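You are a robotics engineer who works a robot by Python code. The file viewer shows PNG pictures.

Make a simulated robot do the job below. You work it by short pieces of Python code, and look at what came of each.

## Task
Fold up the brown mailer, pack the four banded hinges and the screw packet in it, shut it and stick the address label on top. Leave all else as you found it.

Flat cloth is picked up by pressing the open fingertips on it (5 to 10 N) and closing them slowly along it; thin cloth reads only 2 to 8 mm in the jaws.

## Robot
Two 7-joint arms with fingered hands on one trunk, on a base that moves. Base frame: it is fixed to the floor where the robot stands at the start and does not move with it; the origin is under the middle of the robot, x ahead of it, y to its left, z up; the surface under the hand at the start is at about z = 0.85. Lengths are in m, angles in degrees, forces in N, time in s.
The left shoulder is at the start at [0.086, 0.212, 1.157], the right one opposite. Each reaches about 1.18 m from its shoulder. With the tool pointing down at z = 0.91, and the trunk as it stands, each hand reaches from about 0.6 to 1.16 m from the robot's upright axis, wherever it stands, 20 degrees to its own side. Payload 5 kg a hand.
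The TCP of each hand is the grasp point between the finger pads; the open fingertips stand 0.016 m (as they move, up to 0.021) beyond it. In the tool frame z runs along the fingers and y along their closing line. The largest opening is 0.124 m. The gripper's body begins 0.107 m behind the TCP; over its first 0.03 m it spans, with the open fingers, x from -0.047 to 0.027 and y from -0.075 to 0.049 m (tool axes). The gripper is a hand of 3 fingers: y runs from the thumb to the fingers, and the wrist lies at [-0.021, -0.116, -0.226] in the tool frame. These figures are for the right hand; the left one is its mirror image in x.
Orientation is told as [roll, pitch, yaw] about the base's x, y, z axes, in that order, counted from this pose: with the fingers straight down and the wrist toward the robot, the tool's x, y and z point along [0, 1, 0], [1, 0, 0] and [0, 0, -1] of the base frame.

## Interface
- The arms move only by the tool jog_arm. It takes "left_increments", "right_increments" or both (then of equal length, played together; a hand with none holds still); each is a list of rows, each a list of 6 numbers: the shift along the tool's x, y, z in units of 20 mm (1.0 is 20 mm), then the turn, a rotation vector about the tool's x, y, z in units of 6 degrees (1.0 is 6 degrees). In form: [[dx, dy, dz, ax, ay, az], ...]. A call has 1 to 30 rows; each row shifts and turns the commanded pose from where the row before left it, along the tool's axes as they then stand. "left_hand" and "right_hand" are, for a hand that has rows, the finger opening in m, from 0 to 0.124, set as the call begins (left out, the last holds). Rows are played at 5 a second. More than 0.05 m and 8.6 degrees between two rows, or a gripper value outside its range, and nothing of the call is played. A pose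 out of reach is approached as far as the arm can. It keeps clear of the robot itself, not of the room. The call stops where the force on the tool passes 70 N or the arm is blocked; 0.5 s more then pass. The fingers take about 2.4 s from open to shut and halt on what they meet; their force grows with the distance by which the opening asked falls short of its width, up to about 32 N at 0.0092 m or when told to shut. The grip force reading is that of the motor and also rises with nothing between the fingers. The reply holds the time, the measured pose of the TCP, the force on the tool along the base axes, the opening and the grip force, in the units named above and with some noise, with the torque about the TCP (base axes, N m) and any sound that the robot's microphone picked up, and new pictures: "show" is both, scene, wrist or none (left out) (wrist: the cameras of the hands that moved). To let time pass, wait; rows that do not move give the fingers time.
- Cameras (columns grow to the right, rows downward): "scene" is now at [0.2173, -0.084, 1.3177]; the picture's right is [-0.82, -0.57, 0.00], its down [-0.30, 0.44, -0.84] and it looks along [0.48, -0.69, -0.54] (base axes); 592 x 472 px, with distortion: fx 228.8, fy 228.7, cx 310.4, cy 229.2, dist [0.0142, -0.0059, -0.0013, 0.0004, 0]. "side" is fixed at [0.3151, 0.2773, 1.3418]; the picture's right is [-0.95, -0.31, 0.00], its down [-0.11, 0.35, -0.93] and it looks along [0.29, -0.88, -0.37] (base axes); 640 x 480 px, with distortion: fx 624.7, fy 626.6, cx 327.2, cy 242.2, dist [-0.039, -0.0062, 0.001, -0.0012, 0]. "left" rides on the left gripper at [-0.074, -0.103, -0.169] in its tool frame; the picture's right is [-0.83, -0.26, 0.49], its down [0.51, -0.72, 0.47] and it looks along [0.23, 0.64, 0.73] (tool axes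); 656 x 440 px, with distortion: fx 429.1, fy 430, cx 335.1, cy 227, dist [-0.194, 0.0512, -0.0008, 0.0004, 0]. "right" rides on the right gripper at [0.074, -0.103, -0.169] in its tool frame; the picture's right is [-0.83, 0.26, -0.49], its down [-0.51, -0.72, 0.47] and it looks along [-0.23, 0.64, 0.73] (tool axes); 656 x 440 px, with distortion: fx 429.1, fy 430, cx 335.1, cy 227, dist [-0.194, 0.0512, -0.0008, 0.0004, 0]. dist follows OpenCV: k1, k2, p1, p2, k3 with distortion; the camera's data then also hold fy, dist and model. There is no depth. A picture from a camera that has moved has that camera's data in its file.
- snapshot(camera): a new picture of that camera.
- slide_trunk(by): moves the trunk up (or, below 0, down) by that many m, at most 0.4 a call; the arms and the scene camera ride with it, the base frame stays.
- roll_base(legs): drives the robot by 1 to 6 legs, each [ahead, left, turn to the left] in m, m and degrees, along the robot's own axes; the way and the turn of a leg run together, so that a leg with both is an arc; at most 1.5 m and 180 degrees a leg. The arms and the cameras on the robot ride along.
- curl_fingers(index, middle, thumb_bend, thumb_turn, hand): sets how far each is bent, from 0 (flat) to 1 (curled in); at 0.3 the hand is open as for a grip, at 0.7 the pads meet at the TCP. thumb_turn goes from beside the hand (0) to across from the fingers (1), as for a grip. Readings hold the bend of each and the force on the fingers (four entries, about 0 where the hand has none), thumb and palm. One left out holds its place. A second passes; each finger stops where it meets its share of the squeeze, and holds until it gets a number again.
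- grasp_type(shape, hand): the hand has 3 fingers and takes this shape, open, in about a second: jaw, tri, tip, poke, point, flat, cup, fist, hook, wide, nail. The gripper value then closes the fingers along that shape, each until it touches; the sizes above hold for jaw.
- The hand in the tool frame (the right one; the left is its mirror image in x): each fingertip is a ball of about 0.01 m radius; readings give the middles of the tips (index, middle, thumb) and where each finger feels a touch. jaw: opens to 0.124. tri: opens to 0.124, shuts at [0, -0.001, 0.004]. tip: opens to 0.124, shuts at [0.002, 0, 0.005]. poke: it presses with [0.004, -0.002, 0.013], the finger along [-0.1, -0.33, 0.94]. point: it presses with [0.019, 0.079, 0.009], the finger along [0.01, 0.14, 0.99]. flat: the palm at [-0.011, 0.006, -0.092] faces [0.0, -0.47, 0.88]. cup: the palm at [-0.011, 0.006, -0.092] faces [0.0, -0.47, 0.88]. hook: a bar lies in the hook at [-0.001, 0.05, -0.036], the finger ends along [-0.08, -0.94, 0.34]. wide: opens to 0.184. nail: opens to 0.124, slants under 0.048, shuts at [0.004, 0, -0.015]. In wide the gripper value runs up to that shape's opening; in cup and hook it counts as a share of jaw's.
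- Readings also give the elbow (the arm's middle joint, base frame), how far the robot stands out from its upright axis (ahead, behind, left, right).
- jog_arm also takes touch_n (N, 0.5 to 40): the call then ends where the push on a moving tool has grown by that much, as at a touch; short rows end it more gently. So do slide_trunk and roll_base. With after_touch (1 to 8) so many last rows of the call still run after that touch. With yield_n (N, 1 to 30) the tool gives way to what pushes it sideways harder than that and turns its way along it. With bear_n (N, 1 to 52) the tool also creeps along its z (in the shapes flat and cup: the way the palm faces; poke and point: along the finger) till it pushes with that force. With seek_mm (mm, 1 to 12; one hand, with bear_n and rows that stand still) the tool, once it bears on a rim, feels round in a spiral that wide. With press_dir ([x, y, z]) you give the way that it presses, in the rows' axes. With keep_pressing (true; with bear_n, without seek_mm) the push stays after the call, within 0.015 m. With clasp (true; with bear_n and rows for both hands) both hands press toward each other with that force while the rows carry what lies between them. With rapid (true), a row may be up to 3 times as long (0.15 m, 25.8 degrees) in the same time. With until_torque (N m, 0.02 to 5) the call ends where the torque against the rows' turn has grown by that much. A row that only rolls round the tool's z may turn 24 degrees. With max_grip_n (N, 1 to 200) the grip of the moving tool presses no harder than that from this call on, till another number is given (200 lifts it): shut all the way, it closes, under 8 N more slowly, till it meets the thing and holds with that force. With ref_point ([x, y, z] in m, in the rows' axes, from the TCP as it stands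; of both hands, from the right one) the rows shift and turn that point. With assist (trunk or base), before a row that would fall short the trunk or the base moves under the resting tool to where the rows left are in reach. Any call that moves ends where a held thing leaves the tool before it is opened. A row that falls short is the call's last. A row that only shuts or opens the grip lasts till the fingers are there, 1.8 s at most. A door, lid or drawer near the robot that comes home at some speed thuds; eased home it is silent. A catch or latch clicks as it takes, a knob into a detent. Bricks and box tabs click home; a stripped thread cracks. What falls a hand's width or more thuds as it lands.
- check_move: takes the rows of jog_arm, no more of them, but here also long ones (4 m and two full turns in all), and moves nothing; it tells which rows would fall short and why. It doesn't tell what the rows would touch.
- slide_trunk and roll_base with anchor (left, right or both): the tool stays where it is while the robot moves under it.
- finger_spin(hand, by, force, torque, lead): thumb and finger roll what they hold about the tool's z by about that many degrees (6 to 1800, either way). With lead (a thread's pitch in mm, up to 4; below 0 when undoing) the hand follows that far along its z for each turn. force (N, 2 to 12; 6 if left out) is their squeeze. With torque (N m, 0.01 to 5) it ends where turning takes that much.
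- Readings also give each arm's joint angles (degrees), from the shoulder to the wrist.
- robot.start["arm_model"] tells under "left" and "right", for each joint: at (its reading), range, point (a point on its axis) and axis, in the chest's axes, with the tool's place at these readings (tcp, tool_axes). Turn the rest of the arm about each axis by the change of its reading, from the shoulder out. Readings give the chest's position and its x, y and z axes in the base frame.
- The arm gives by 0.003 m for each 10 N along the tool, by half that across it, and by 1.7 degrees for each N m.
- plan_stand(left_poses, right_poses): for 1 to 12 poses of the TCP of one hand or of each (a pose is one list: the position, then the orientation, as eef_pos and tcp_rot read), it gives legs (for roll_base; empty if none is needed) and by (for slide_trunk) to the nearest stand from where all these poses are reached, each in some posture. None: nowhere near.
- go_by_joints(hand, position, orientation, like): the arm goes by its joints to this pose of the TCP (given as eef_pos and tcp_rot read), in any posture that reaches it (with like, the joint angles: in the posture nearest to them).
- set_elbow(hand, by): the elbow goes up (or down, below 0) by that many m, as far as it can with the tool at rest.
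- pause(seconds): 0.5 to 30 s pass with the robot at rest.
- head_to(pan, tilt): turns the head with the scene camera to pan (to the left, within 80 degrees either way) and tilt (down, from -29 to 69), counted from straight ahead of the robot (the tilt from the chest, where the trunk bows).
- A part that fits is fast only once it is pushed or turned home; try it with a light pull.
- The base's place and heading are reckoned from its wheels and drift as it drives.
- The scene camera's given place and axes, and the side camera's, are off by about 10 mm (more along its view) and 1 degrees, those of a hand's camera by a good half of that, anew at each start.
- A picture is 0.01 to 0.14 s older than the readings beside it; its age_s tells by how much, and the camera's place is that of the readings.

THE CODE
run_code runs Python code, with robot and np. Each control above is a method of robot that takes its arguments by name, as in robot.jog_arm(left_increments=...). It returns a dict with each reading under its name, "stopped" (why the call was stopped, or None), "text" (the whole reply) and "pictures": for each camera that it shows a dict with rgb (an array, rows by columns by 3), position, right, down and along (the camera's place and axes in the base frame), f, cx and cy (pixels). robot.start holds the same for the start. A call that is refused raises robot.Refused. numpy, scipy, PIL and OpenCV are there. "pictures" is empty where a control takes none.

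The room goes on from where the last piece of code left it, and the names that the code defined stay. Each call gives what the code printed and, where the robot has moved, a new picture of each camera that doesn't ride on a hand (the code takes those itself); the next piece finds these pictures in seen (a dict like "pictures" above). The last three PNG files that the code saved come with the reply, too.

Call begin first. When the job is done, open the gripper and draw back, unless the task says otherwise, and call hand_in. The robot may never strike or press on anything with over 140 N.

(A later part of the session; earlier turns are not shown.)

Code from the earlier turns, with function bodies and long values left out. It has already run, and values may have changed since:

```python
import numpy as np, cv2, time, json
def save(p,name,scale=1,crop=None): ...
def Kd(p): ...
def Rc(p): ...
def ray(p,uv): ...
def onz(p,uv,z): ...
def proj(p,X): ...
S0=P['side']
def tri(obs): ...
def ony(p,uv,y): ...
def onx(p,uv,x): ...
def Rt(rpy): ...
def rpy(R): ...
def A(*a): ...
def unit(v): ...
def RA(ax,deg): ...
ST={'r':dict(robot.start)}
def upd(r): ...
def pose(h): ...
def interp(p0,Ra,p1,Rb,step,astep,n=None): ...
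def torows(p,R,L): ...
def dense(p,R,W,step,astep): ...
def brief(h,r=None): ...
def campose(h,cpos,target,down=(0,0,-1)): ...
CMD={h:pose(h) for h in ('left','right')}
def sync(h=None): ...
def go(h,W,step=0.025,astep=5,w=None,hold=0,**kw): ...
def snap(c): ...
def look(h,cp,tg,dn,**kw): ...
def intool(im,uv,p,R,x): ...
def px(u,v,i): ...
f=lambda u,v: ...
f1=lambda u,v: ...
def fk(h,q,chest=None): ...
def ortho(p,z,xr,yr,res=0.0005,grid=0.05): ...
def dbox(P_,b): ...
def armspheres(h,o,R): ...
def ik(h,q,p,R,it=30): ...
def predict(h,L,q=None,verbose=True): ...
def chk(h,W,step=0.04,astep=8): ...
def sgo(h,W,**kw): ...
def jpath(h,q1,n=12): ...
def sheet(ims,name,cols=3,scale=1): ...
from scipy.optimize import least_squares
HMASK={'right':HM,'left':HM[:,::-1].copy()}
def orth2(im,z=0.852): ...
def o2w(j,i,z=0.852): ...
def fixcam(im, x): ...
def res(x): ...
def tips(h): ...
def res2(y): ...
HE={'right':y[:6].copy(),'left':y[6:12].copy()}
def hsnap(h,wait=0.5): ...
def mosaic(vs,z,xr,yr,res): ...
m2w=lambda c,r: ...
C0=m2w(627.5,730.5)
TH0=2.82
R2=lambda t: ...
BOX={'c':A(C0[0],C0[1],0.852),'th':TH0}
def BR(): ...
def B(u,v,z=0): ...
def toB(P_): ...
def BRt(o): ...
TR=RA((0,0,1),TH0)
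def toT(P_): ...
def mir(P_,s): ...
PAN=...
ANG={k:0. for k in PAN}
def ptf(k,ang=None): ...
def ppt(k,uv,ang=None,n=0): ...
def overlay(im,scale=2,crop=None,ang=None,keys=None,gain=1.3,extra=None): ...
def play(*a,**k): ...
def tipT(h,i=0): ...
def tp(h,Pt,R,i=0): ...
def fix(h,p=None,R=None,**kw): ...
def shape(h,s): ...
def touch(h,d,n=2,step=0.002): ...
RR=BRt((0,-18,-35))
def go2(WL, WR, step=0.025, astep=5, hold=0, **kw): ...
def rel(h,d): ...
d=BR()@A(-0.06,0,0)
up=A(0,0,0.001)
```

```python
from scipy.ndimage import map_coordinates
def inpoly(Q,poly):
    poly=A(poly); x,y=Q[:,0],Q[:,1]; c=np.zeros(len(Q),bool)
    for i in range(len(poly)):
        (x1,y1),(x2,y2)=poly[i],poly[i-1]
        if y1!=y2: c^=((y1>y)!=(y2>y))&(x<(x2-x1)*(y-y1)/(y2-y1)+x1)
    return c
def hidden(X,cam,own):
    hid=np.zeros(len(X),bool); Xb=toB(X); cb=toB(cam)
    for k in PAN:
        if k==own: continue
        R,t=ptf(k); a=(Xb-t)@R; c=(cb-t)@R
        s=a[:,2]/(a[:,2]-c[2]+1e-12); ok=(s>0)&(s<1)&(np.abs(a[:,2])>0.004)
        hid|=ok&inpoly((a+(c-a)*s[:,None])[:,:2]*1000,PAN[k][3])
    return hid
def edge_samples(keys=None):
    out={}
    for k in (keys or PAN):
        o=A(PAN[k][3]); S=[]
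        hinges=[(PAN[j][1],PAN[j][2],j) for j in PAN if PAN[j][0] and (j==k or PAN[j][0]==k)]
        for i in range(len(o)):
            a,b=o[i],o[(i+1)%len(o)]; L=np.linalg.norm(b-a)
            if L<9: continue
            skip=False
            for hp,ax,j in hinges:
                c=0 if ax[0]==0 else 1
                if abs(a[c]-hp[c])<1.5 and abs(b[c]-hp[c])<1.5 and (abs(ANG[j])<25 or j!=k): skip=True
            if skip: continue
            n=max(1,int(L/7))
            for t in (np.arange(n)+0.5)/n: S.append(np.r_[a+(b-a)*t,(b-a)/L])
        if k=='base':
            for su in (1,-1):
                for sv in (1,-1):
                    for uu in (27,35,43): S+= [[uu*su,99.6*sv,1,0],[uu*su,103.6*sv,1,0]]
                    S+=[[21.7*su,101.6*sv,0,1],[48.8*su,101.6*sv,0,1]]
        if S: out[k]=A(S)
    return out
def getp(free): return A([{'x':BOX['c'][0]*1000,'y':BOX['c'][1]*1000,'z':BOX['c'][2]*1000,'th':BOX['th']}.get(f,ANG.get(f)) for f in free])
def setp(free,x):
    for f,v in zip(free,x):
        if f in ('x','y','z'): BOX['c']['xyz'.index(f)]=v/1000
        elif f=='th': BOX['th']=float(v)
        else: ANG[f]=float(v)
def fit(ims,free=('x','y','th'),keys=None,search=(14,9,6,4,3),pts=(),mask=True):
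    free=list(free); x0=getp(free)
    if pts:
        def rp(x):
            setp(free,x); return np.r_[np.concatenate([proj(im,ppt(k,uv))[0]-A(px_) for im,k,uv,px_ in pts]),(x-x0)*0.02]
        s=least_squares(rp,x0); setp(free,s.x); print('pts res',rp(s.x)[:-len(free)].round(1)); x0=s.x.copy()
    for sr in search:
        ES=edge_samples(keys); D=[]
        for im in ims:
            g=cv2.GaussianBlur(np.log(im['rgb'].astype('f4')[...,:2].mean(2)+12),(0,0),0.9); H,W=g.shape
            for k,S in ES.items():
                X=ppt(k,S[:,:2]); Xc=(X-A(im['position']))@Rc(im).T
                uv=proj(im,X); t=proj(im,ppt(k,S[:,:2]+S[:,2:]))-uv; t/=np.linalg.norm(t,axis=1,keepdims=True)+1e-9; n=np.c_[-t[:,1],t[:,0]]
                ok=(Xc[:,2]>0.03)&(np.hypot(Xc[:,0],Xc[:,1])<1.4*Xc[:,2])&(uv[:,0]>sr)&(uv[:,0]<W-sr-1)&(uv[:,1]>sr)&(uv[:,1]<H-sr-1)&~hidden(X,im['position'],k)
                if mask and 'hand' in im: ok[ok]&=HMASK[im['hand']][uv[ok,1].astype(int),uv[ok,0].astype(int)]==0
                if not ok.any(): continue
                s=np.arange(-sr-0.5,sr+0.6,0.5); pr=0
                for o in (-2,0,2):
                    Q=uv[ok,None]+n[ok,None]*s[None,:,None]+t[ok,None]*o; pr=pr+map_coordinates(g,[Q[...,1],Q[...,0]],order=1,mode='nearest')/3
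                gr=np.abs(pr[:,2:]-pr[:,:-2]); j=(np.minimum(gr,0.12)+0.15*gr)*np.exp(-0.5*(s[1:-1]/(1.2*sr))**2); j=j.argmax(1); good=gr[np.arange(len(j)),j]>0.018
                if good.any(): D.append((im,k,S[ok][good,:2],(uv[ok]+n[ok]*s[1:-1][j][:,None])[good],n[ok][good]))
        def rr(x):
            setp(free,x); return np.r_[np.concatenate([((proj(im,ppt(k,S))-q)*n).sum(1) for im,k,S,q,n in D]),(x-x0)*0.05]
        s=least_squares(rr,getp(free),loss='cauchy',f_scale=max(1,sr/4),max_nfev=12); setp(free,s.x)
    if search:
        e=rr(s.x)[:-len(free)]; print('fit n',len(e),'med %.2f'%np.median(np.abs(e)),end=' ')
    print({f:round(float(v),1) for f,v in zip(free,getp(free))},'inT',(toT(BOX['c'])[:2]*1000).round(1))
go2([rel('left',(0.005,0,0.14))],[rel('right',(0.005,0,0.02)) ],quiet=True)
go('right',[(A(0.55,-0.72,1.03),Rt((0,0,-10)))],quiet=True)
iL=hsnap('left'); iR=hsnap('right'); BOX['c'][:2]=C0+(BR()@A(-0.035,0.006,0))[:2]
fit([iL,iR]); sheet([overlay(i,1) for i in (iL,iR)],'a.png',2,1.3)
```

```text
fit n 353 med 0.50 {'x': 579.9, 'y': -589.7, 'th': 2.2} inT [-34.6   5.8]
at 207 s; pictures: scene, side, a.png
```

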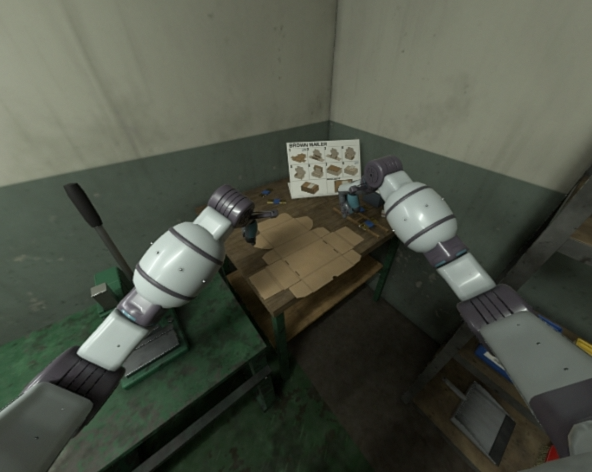

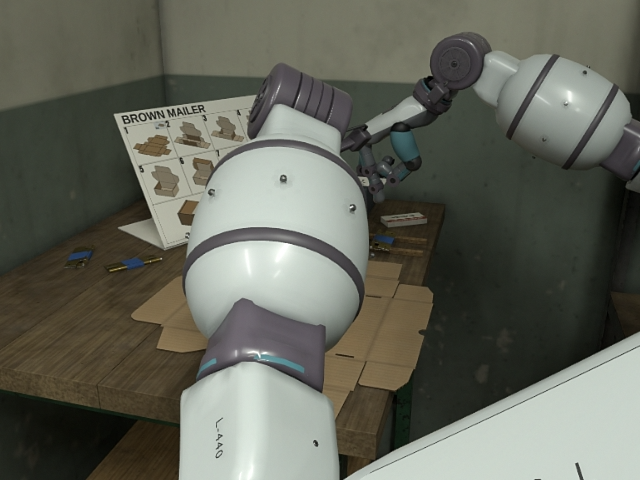

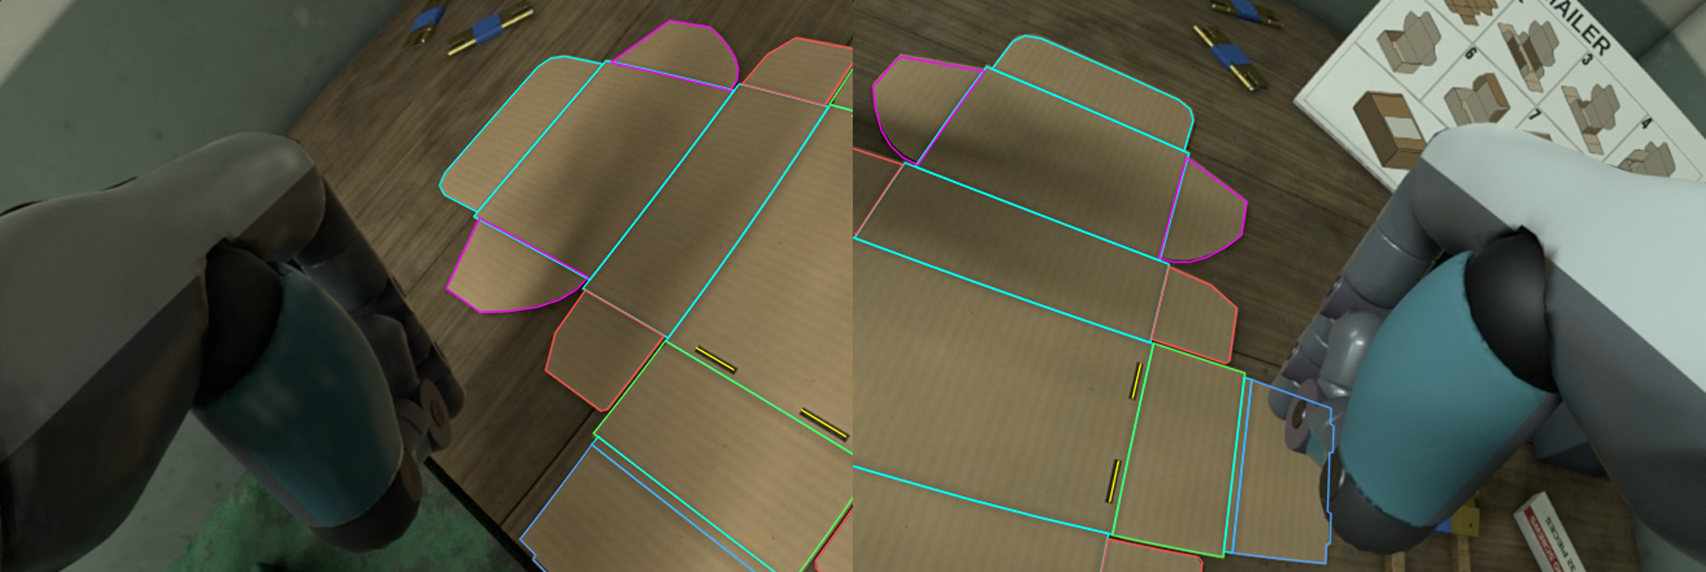

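```python
shape('right','jaw')
RP=BRt((0,-90,0)); print(RP.round(2))
W=[(B(-0.17,-0.08,0.15),BRt((0,-30,0))),(B(-0.2,-0.04,0.06),RP),(B(-0.19,-0.04,0.0),RP)]
sgo('right',W,w=0.045,hold=2); fix('right')
print(toT(tips('right')))
im=hsnap('right'); save(overlay(im,1.5),'a.png')
```

```text
right jaw [[0.0095, 0.0705, 0.0043], [-0.0157, 0.0703, 0.0054], [-0.0004, -0.0718, 0.0018]]
[[-0.04  0.    1.  ]
 [ 1.    0.    0.04]
 [ 0.    1.   -0.  ]]
  pred right clear (0.076, 'fore', 'shelf') ikerr 0.0001 q [  14.    2.   21.   68.  139.  -73. -128.] elb [-0.1  -0.35  0.9 ]
right pos [0.3903, -0.6406, 0.8505] rot [40.6, -89.9, -38.6] F [0.5, -1.3, 0.3] w 0.0449 ff [0.0, 0.0, 0.1, 0.1, 0.1, 0.0] elb [-0.0943, -0.3494, 0.896] q [13.7, 2.2, 21.8, 68.1, 138.7, -73.2, -127.2] 
   err mm [-1.2 -3.8 -1.5] deg [ 0.1  0.1 -0.2]
[[-0.2201 -0.0258  0.0344]
 [-0.2205 -0.0491  0.0346]
 [-0.2214 -0.033  -0.0303]]
at 214 s; pictures: scene, side, a.png
```

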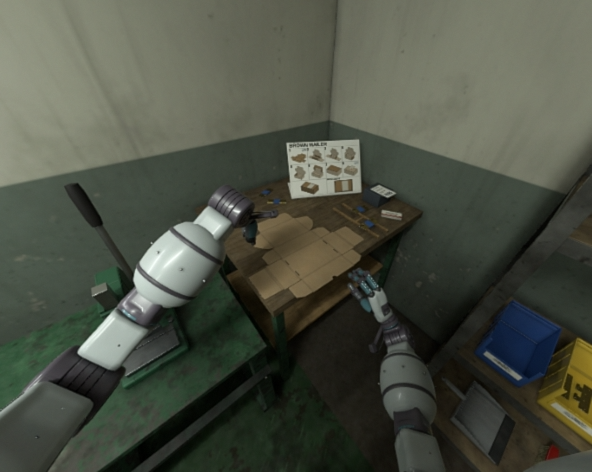

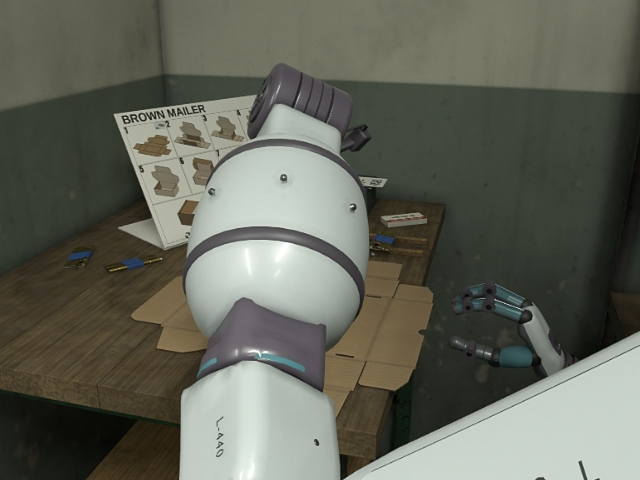

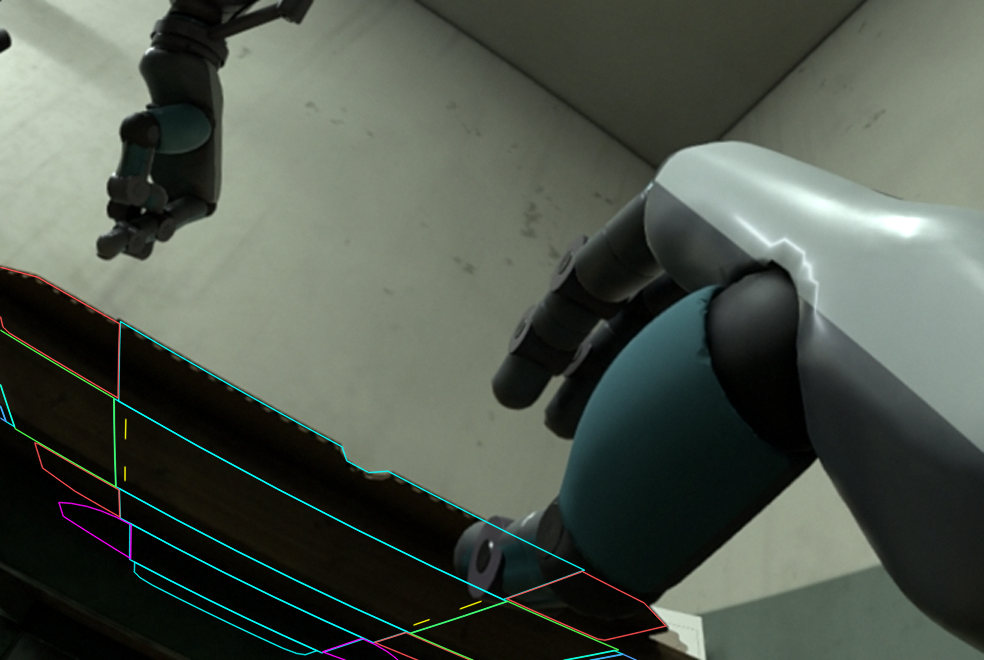

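```python
upd(robot.set_elbow(hand='right',by=0.04)); sync('right')
go('right',[(B(-0.16,-0.04,0.0),RP)],step=0.01,quiet=True); fix('right')
go('right',[(B(-0.129,-0.04,0.0),RP)],step=0.006,touch_n=4)
r=go('right',[CMD['right']],w=0.0,hold=8,max_grip_n=16); print(toT(tips('right')),r['right_grip_force'],r.get('right_touch'))
print(chk('right',[rel('right',TR@A(0,0.135,0))],step=0.01))
```

```text
right pos [0.4521, -0.6332, 0.8527] rot [171.3, -89.9, -169.3] F [-0.2, 0.1, 0.2] w 0.0448 ff [0.0, 0.0, 0.0, 0.0, 0.0, 0.0] elb [0.0269, -0.3161, 0.9203] q [25.6, -9.8, 42.3, 62.6, 114.5, -83.0, -122.1] 
   err mm [-0.4  1.3  0.7] deg [ 0.  -0.1 -0.2]
right pos [0.4521, -0.6333, 0.8526] rot [-159.8, -89.9, 161.8] F [-0.1, 0.0, 0.2] w 0.0 ff [9.1, 5.5, 0.0, 0.1, 14.7, 0.1] elb [0.0269, -0.3161, 0.9203] q [25.6, -9.8, 42.3, 62.5, 114.5, -83.1, -122.1] 
   err mm [-0.4  1.2  0.6] deg [-0.  -0.1 -0.2]
[[-0.1601 -0.0234  0.01  ]
 [-0.1602 -0.0482  0.0103]
 [-0.1612 -0.0314 -0.0083]] 15.9 [[0.0084, -0.0002, 0.0043], [-0.0166, 0.0002, 0.0043], [0.0006, -0.0033, 0.0027]]
  pred right clear (0.153, 'cam', 'table') ikerr 0.0001 q [  16.  -22.   39.   76.  112.  -82. -124.] elb [ 0.01 -0.19  0.93]
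True
at 224 s; pictures: scene, side
```

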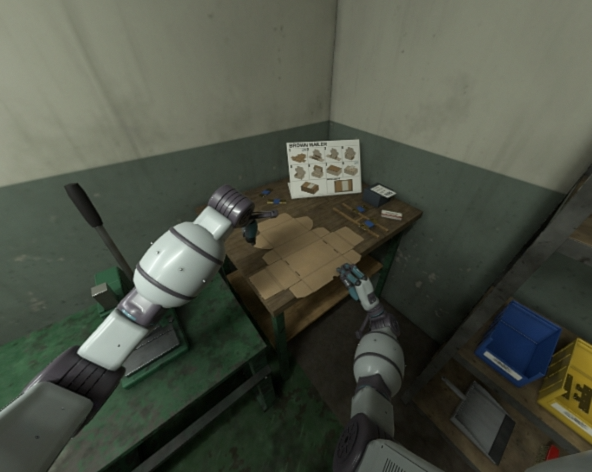

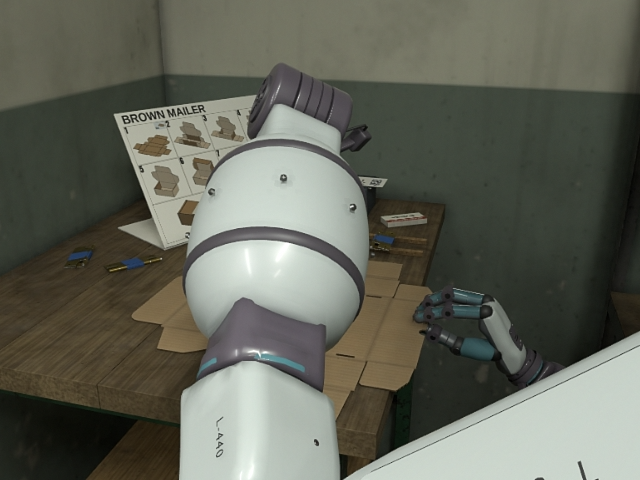

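```python
d=TR@A(-0.01,0.13,0)
go('right',[rel('right',d/2)],step=0.007)
go('right',[rel('right',d/2)],step=0.007)
BOX['c']+=d
iL=hsnap('left'); fit([iL],search=(25,14,9,6,4,3)); save(overlay(iL,1.5),'a.png')
```

```text
right pos [0.4431, -0.5693, 0.8543] rot [-69.0, -89.9, 71.3] F [-0.1, 0.5, -0.8] w 0.0 ff [8.6, 6.2, 0.0, 0.0, 14.9, 0.0] elb [-0.0557, -0.2917, 0.8979] q [14.7, -6.5, 23.7, 70.8, 130.3, -72.6, -127.9] 
   err mm [-1.2  0.5  2.3] deg [-0.1  0.   0.1]
right pos [0.4343, -0.5047, 0.8522] rot [-82.7, -90.0, 85.1] F [0.0, 0.4, -0.4] w 0.0 ff [8.6, 5.8, 0.0, 0.0, 14.7, 0.0] elb [-0.125, -0.2869, 0.8929] q [6.9, -1.6, 8.2, 77.0, 144.8, -64.2, -137.8] 
   err mm [-1.8  0.5  0.2] deg [-0.  -0.   0.2]
fit n 50 med 0.19 {'x': 575.9, 'y': -425.8, 'th': -7.6} inT [-30.5 169.6]
at 229 s; pictures: scene, side, a.png
```

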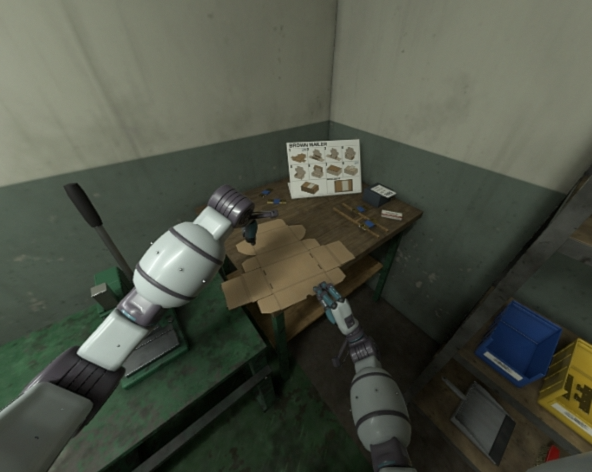

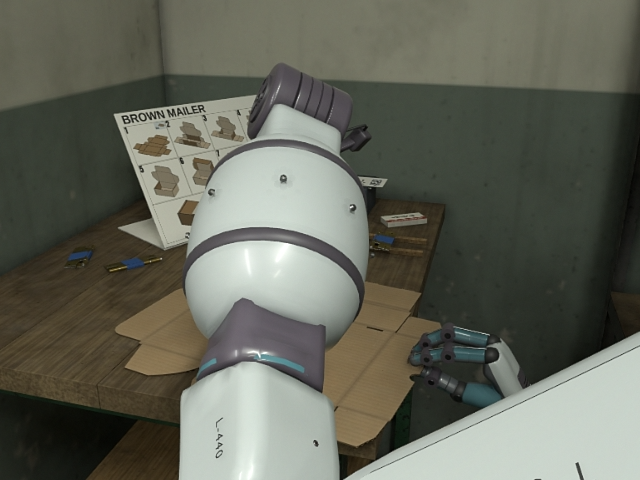

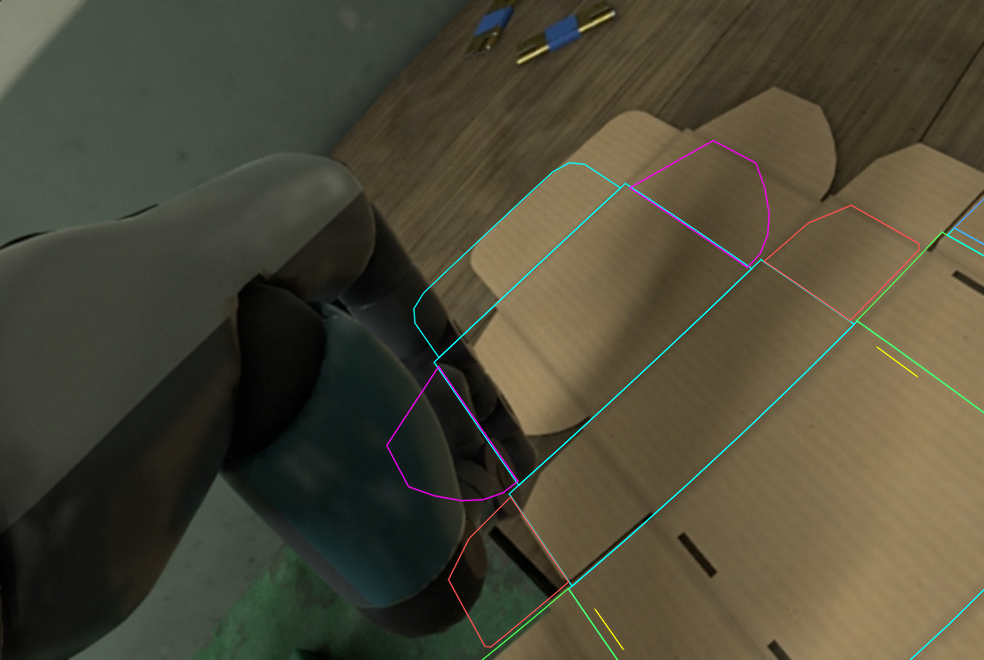

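```python
s=1.5
fit([iL],pts=[(iL,'base',(35.3,101.6),A(698,555)/s),(iL,'wgR',(239.5,-161),A(775,88)/s),(iL,'wgR',(197.3,-161),A(820,106)/s)],search=(6,4,3))
print(toT(ppt('wgL',[(197,161),(239,161)])),toT(ppt('base',[(-67,107),(67,107),(-67,-107)])),toB(pose('right')[0]))
save(overlay(iL,1.5),'a.png')
```

```text
pts res [ 0.  -0.1 -0.  -0.4 -0.   0.7]
fit n 153 med 0.49 {'x': 567.1, 'y': -485.0, 'th': -8.3} inT [-42.2 111. ]
[[0.1821 0.231  0.002 ]
 [0.2233 0.2229 0.002 ]] [[-0.0873  0.2289  0.002 ]
 [ 0.0442  0.2031  0.002 ]
 [-0.1286  0.0189  0.002 ]] [-0.1286 -0.0389  0.0002]
at 229 s; pictures: a.png
```

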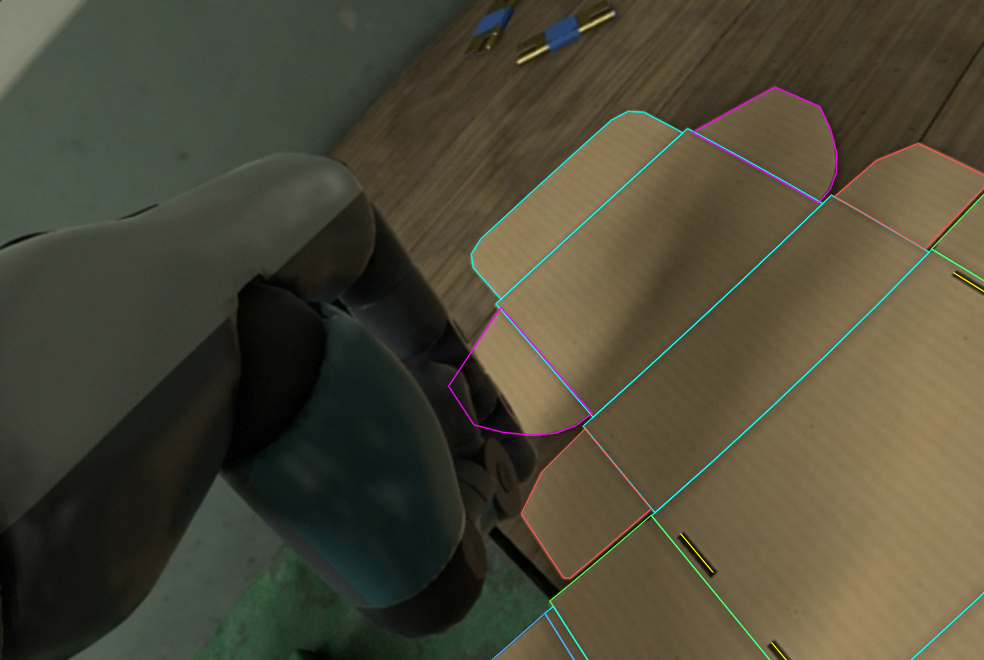

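```python
r=go('right',[CMD['right']],w=0.0,hold=3,max_grip_n=32)
pin=pose('right')[0]
r=go('right',[(CMD['right'][0],RA((0,0,1),13)@CMD['right'][1])],astep=1.0)
def rotbox(c,deg):
    BOX['c'][:2]=c[:2]+R2(deg)@(BOX['c'][:2]-c[:2]); BOX['th']+=deg
iL=hsnap('left'); rotbox(pin,11); save(overlay(iL,1.5),'a.png')
```

```text
right pos [0.4332, -0.5044, 0.8521] rot [-153.8, -90.0, 156.2] F [-0.5, -1.1, 1.0] w 0.0 ff [20.1, 10.9, 0.0, 0.0, 29.8, 0.0] elb [-0.124, -0.2896, 0.8917] q [6.9, -1.6, 8.2, 77.0, 144.8, -64.3, -137.7] 
   err mm [-2.9  0.8  0.1] deg [-0.  -0.   0.2]
right pos [0.4338, -0.5046, 0.8525] rot [-168.5, -89.6, -176.6] F [-0.3, -0.6, 0.5] w 0.0 ff [18.3, 11.5, 0.0, 0.1, 29.8, 0.0] elb [-0.118, -0.3486, 0.8962] q [11.0, 4.6, 4.1, 71.6, 145.0, -70.9, -129.7] 
   err mm [-2.3  0.6  0.5] deg [ 0.  -0.4 -0.3]
at 233 s; pictures: scene, side, a.png
```

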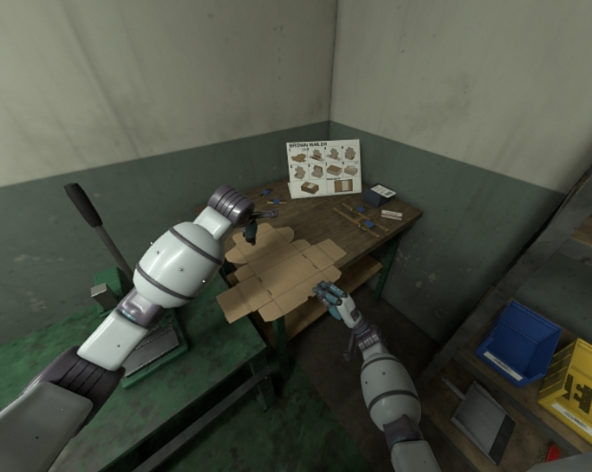

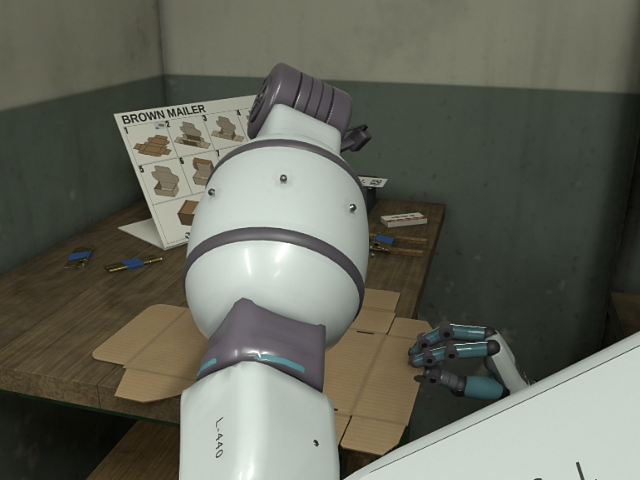

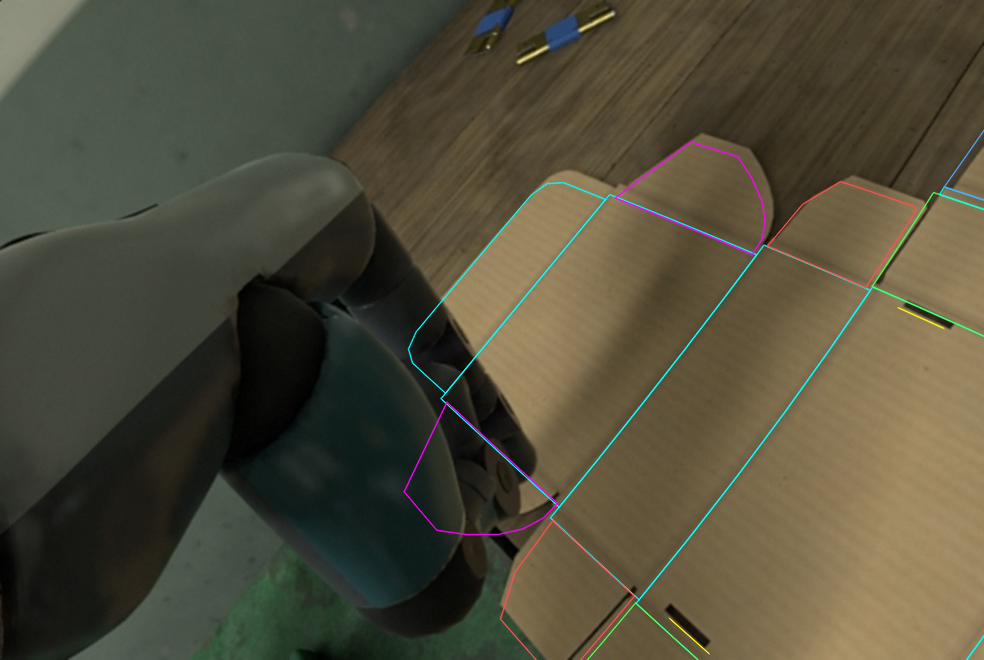

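```python
fit([iL],search=(9,6,4,3))
print(toT(ppt('wgL',[(197,161),(239,161)])),toT(ppt('base',[(-67,107),(67,107),(-67,-107)])),toB(pose('right')[0]))
# plan poses for the left hand: palm-up scoop and back-wall push
def frame(zdir,ydir):
    z=unit(zdir); y=A(ydir); y=unit(y-z*(y@z)); return np.c_[np.cross(y,z),y,z]
def dirv(az,el): return A(np.cos(np.radians(az))*np.cos(np.radians(el)),np.sin(np.radians(az))*np.cos(np.radians(el)),np.sin(np.radians(el)))
tip_flat=A(-0.016,0.118,-0.03)
# finger frame: a = along the straight finger, n = palm normal
Af=unit((0,0.79,0.61)); Nf=unit((0,-0.61,0.79)); FF=np.c_[np.cross(Af,Nf),Af,Nf]
def fingerR(adir,ndir):
    a=unit(adir); n=A(ndir); n=unit(n-a*(a@n)); return np.c_[np.cross(a,n),a,n]@FF.T
Pw=ppt('wgL',(215,150))[0]-A(0,0,0.02)
for az in (-30,-50,-70):
  for nd,nm in (((0,0,1),'up'),((0,0,-1),'down'),((-1,-1,0),'front')):
    R=fingerR(dirv(az,-25),nd); print(az,nm,end=' ')
    predict('left',dense(*CMD['left'],[tp('left',Pw+A(0,0.03,0.1),R,tip_flat),tp('left',Pw,R,tip_flat)],0.04,8))
```

```text
fit n 121 med 0.49 {'x': 562.6, 'y': -462.6, 'th': 0.9} inT [-45.6 133.5]
[[0.1568 0.2877 0.002 ]
 [0.1988 0.2863 0.002 ]] [[-0.1089  0.2428  0.002 ]
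 [ 0.025   0.2382  0.002 ]
 [-0.1162  0.0289  0.002 ]] [-0.1293 -0.0403  0.0006]
-30 up   pred left clear (0.037, 'wrist', 'press') ikerr 0.0001 q [ 18. -19.  16.  94.  25. -25. 134.] elb [ 0.08 -0.09  0.92]
-30 down   pred left clear (0.03, 'wrist', 'press') ikerr 0.0000 q [ 28.  35. -36.  95.   8. -49.  42.] elb [0.32 0.23 1.  ]
-30 front   pred left clear (0.051, 'wrist', 'press') ikerr 0.0000 q [ 15.  11.  -9.  93.  26. -34.  75.] elb [0.18 0.12 0.91]
-50 up   pred left clear (-0.017, 'wrist', 'press') ikerr 0.0000 q [ 22. -16.  26.  93.  50. -50. 108.] elb [ 0.12 -0.09  0.93]
-50 down   pred left clear (-0.054, 'wrist', 'press') ikerr 0.0001 q [ 32.  41. -37.  88.  40. -36.   8.] elb [0.35 0.26 1.03]
-50 front   pred left clear (-0.038, 'wrist', 'press') ikerr 0.0000 q [ 18.  15.  -2.  88.  64. -46.  44.] elb [0.21 0.14 0.92]
-70 up   pred left clear (-0.062, 'wrist', 'press') ikerr 0.0000 q [ 28.  -7.  29.  84.  62. -71. 101.] elb [ 0.2  -0.04  0.93]
-70 down   pred left clear (-0.077, 'fore', 'press') ikerr 0.0001 q [ 38.  40. -36.  74.  80. -40. -43.] elb [0.38 0.24 1.05]
-70 front   pred left clear (-0.062, 'wrist', 'press') ikerr 0.0000 q [ 25.  16.   4.  76.  80. -68.  30.] elb [0.26 0.12 0.94]
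at 233 s; pictures: none, as the robot has not moved
```

```python
sync('right')
go('right',[CMD['right']],w=0.045,hold=4,quiet=True)
go('right',[rel('right',(-0.06,-0.015,0))],step=0.012,quiet=True)
sgo('right',[(A(0.38,-0.6,0.98),BRt((0,-60,10))),(A(0.42,-0.56,1.02),BRt((0,-15,10)))],quiet=True)
upd(robot.set_elbow(hand='right',by=0.1)); sync('right'); brief('right')
shape('right','flat')
RH=fingerR(dirv(15,-32),(0,0,-1)); print(rpy(RH))
sgo('right',[tp('right',B(0.015,-0.015,0.08),RH,1),tp('right',B(0.015,-0.015,0.025),RH,1)],hold=1); fix('right')
iR=hsnap('right'); iL=hsnap('left'); fit([iL,iR],search=(9,6,4,3)); sheet([overlay(i,1) for i in (iL,iR)],'a.png',2,1.3)
print(toB(tips('right')))
```

```text
pred right clear (0.018, 'upper', 'shelf') ikerr 0.0785 q [  93.   67. -113.  115.  161.    8.  -80.] elb [-0.16 -0.77  1.33]
right pos [0.4205, -0.5585, 1.0192] rot [0.1, -14.6, 11.0] F [-0.4, -0.6, 1.3] w 0.0461 ff [0.1, 0.0, 0.0, 0.1, 0.0, 0.0] elb [-0.1686, -0.7301, 1.1844] q [49.4, 59.6, -50.4, 117.2, 57.9, -44.3, 11.8] 
right flat [[0.0162, 0.1183, -0.0302], [-0.0143, 0.1311, -0.0235], [0.0523, 0.0693, -0.0587]]
[ 0.     -5.6736 15.    ]
  pred right clear (0.064, 'upper', 'shelf') ikerr 0.0000 q [ 46.  46. -59. 104.  49. -45.   8.] elb [-0.1  -0.68  1.1 ]
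right pos [0.4503, -0.4968, 0.8434] rot [0.1, -5.8, 14.9] F [0.6, -0.8, 0.6] w 0.0 ff [0.1, 0.1, 0.0, 0.0, 0.1, 0.1] elb [-0.0998, -0.6798, 1.0988] q [46.0, 46.2, -59.3, 104.5, 48.8, -44.8, 7.9] 
   err mm [-0.1 -0.1  2.7] deg [ 0.1 -0.1 -0.1]
fit n 247 med 0.50 {'x': 562.2, 'y': -461.1, 'th': 1.0} inT [-45.9 135.1]
[[-0.0046  0.0089  0.0302]
 [ 0.0151 -0.0175  0.0251]
 [-0.0639  0.0301  0.0537]]
at 248 s; pictures: scene, side, a.png
```

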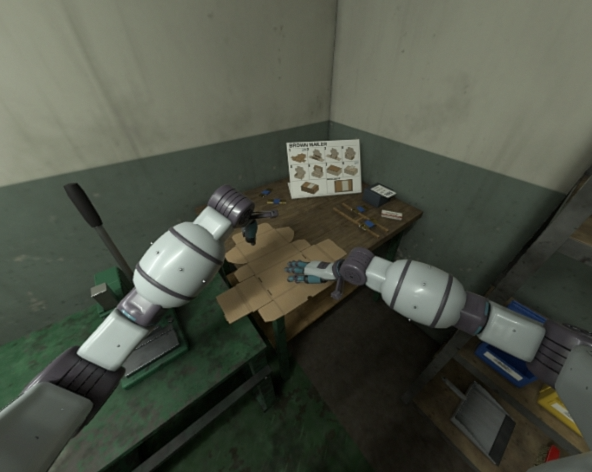

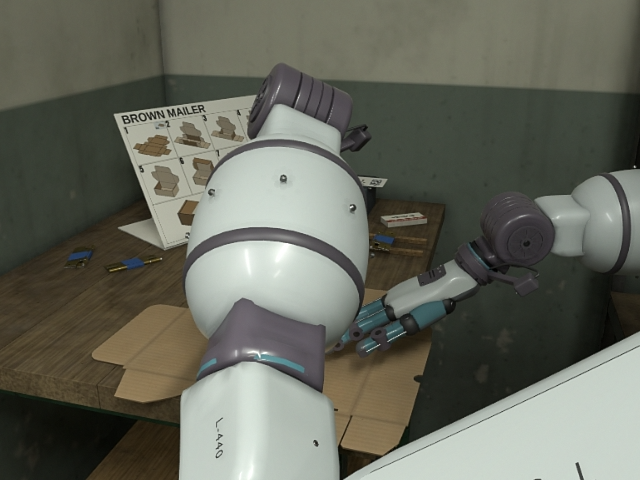

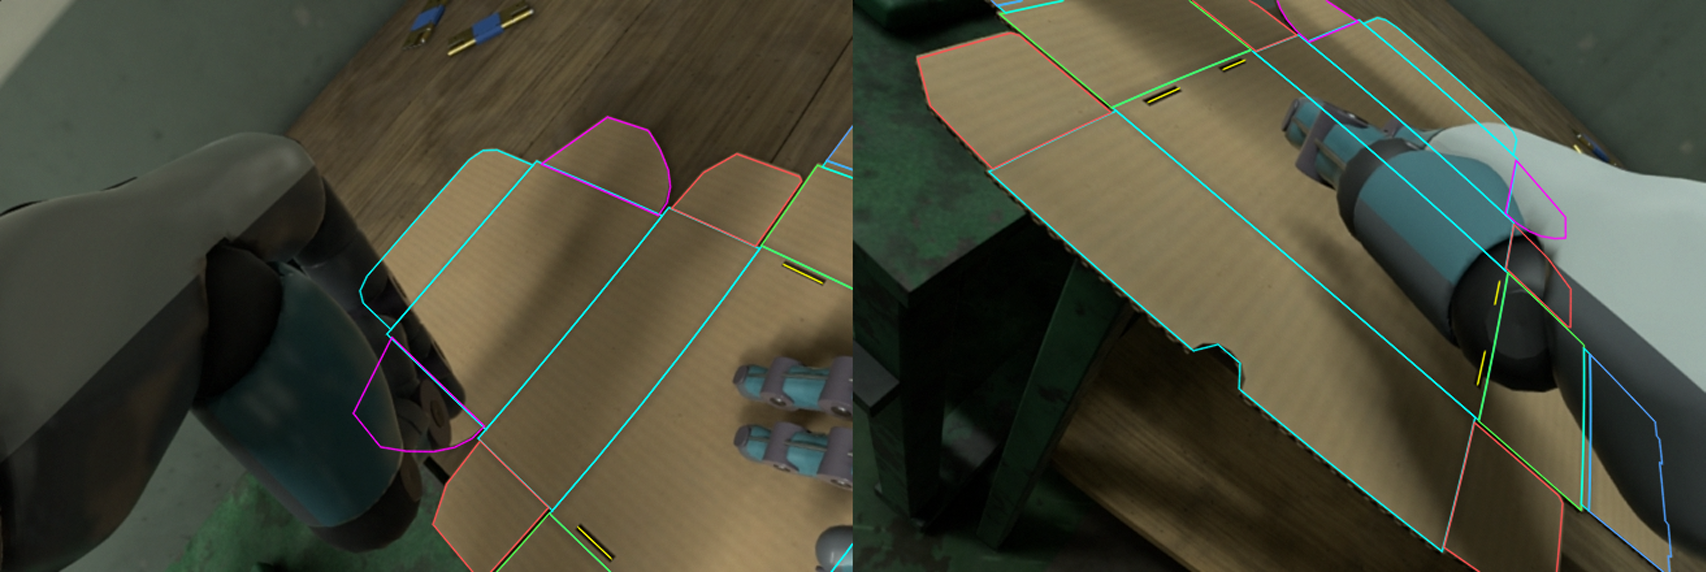

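```python
touch('right',(0,0,-0.03)); go('right',[rel('right',(0,0,-0.002))],hold=3); print(toB(tips('right')))
shape('left','flat')
upd(robot.curl_fingers(hand='left',index=0.15,middle=0.15)); upd(robot.pause(seconds=0.5)); print(ST['r']['left_fingertips'])
RS=fingerR(dirv(-28,-38),(0,0,1))
Rm=fingerR(dirv(-28,-38),(-0.47,-0.88,0))
W=[tp('left',B(0.2,0.19,0.16),Rm,1),tp('left',B(0.2,0.19,0.1),RS,1),tp('left',B(0.2,0.195,0.03),RS,1)]
sgo('left',W,hold=1); fix('left'); print(toB(tips('left')),toT(tips('left')))
iL=hsnap('left'); save(overlay(iL,1.5),'a.png')
```

```text
right pos [0.4518, -0.4988, 0.8226] rot [0.1, -6.4, 14.9] F [1.2, -0.1, 0.9] w 0.0 ff [0.1, 1.2, 0.0, 0.1, 0.0, 0.1] elb [-0.1015, -0.6728, 1.0922] q [44.8, 45.6, -59.5, 102.6, 48.3, -42.4, 6.9] STOP stopped in row 11 (right hand): the force on the tool changed by as much as was asked
   err mm [ 1.4 -2.1 11.9] deg [ 0.3 -0.7 -0.1]
right pos [0.4509, -0.4982, 0.8218] rot [-0.4, -6.5, 15.1] F [-0.3, 0.1, 2.9] w 0.0 ff [0.0, 3.0, 0.0, 0.1, 0.0, 0.1] elb [-0.1013, -0.676, 1.0913] q [44.7, 45.6, -59.6, 102.6, 47.9, -42.2, 6.8] 
   err mm [-0.9  0.6  1.2] deg [-0.5 -0.2  0.1]
[[-0.0046  0.0086  0.0128]
 [ 0.0151 -0.019   0.0085]
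 [-0.0643  0.0297  0.0353]]
left flat [[-0.0157, 0.1164, -0.0283], [0.015, 0.1308, -0.0237], [-0.0506, 0.069, -0.0572]]
[[-0.0123, 0.0975, -0.0089], [0.0152, 0.1219, -0.0129], [-0.0505, 0.0689, -0.0585]]
  pred left clear (0.021, 'cam', 'press') ikerr 0.0000 q [ 21. -20.  20. 108.   7. -50. 149.] elb [ 0.1  -0.11  0.93]
left pos [0.7484, -0.239, 1.0027] rot [179.4, 75.6, -28.5] F [0.1, -1.0, -0.5] w 0.0536 ff [0.1, 0.0, 0.1, 0.0, 0.0, 0.0] elb [0.1365, 0.0103, 0.8999] q [17.0, -4.0, 6.0, 108.1, 3.4, -48.4, 171.7] 
   err mm [-2.   2.  -0.6] deg [-0.2  0.   0.1]
[[0.2127 0.2185 0.0538]
 [0.2013 0.1933 0.0293]
 [0.183  0.2786 0.0691]] [[0.1737 0.3466 0.0558]
 [0.1614 0.3218 0.0313]
 [0.1459 0.4077 0.0711]]
at 266 s; pictures: scene, side, a.png
```

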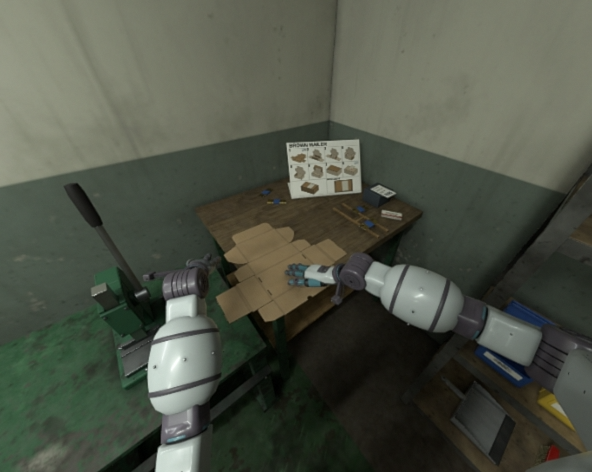

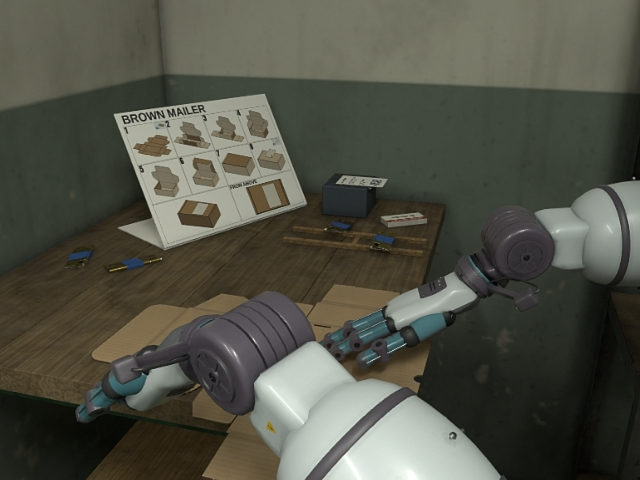

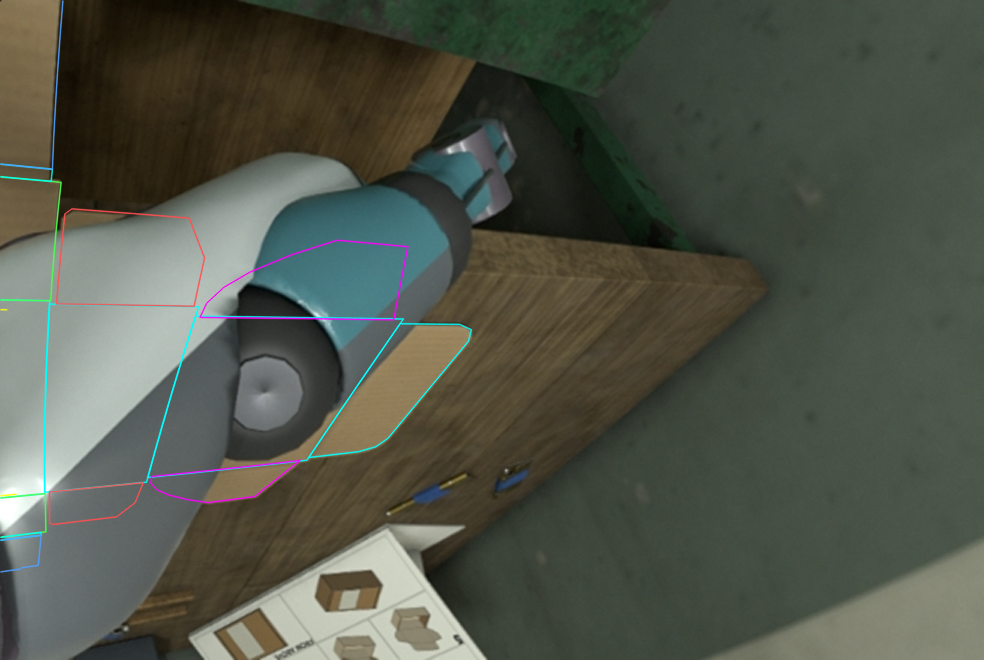

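```python
def calcam(im,search=(14,9,6,4,3),x0=None,keys=None,sig=(0.02,0.012),tippts=()):
    x=np.zeros(6) if x0 is None else x0.copy()
    g=cv2.GaussianBlur(np.log(im['rgb'].astype('f4')[...,:2].mean(2)+12),(0,0),0.8); H,W=g.shape
    ES=edge_samples(keys); X=np.vstack([ppt(k,S[:,:2],n=0.0015) for k,S in ES.items()]); X2=np.vstack([ppt(k,S[:,:2]+S[:,2:],n=0.0015) for k,S in ES.items()])
    for sr in search:
        c=fixcam(im,x); uv=proj(c,X); t=proj(c,X2)-uv; t/=np.linalg.norm(t,axis=1,keepdims=True); n=np.c_[-t[:,1],t[:,0]]
        s=np.arange(-sr-0.5,sr+0.6,0.5); Q=uv[:,None]+n[:,None]*s[None,:,None]; pr=map_coordinates(g,[Q[...,1],Q[...,0]],order=1,mode='nearest')
        gr=np.abs(pr[:,2:]-pr[:,:-2]); j=((np.minimum(gr,0.12)+0.15*gr)*np.exp(-0.5*(s[1:-1]/(1.2*sr))**2)).argmax(1); ok=gr[np.arange(len(j)),j]>0.03
        q=uv+n*s[1:-1][j][:,None]
        f=lambda x:np.r_[((proj(fixcam(im,x),X[ok])-q[ok])*n[ok]).sum(1),x[:3]/sig[0],x[3:]/sig[1]]
        x=least_squares(f,x,loss='cauchy',f_scale=max(0.7,sr/4),x_scale=0.01).x
    print('cal',np.degrees(x[:3]).round(2),(x[3:]*1000).round(1),'med',np.median(np.abs(f(x))).round(2)); return x
hs=snap('scene'); HE['scene']=calcam(hs,(6,4,3,2))
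keep=(BOX['c'].copy(),BOX['th']); BOX['c']=A(C0[0],C0[1],0.852); BOX['th']=TH0
HE['side']=calcam(S0,(20,14,9,6,4,3,2)); o1=overlay(fixcam(S0,HE['side']),2,(90,220,440,440))
BOX['c'],BOX['th']=keep
def csnap(c): return fixcam(snap(c),HE[c])
go('left',[tp('left',B(0.205,0.19,-0.024),RS,1)],step=0.01,quiet=True); fix('left')
go('left',[tp('left',B(0.212,0.152,-0.024),RS,1)],step=0.004,touch_n=2.5); print(toT(tips('left')))
go('left',[tp('left',B(0.212,0.152,0.018),RS,1)],step=0.004,hold=3); print(ST['r'].get('left_mean force'),ST['r'].get('left_touch'))
sheet([o1,overlay(csnap('scene'),4,(190,190,370,330)),overlay(csnap('side'),1.5,(50,200,500,480))],'a.png',2)
```

```text
cal [ 0.69  1.02 -1.32] [-3.   0.5 -2.6] med 0.05
cal [ 0.42  0.38 -0.22] [-8.7  1.4  8.8] med 0.01
left pos [0.7616, -0.2841, 0.9496] rot [179.6, 75.6, -28.4] F [0.7, 0.1, -0.2] w 0.0536 ff [0.0, 0.0, 0.0, 0.0, 0.1, 0.0] elb [0.1386, -0.0147, 0.9067] q [18.7, -6.3, 4.7, 98.7, -0.1, -40.5, 172.7] 
   err mm [-1.5 -0.3  0.3] deg [-0.1 -0.  -0. ]
[[ 0.1815  0.3045  0.0029]
 [ 0.1667  0.2782 -0.0252]
 [ 0.1538  0.3656  0.0182]]
left pos [0.7637, -0.2827, 0.9948] rot [-178.0, 75.7, -26.2] F [-0.5, 0.7, -1.2] w 0.0536 ff [0.0, 1.2, 0.0, 0.0, 0.1, 0.1] elb [0.1504, -0.0222, 0.9101] q [20.5, -6.4, 4.6, 102.8, -0.8, -46.2, 172.5] 
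   err mm [-2.  -0.5 -0.1] deg [ 0.5 -0.2 -0.1]
[-0.31, 0.56, -1.4] [None, [0.0205, 0.106, -0.0231], None]
at 274 s; pictures: scene, side, a.png
```

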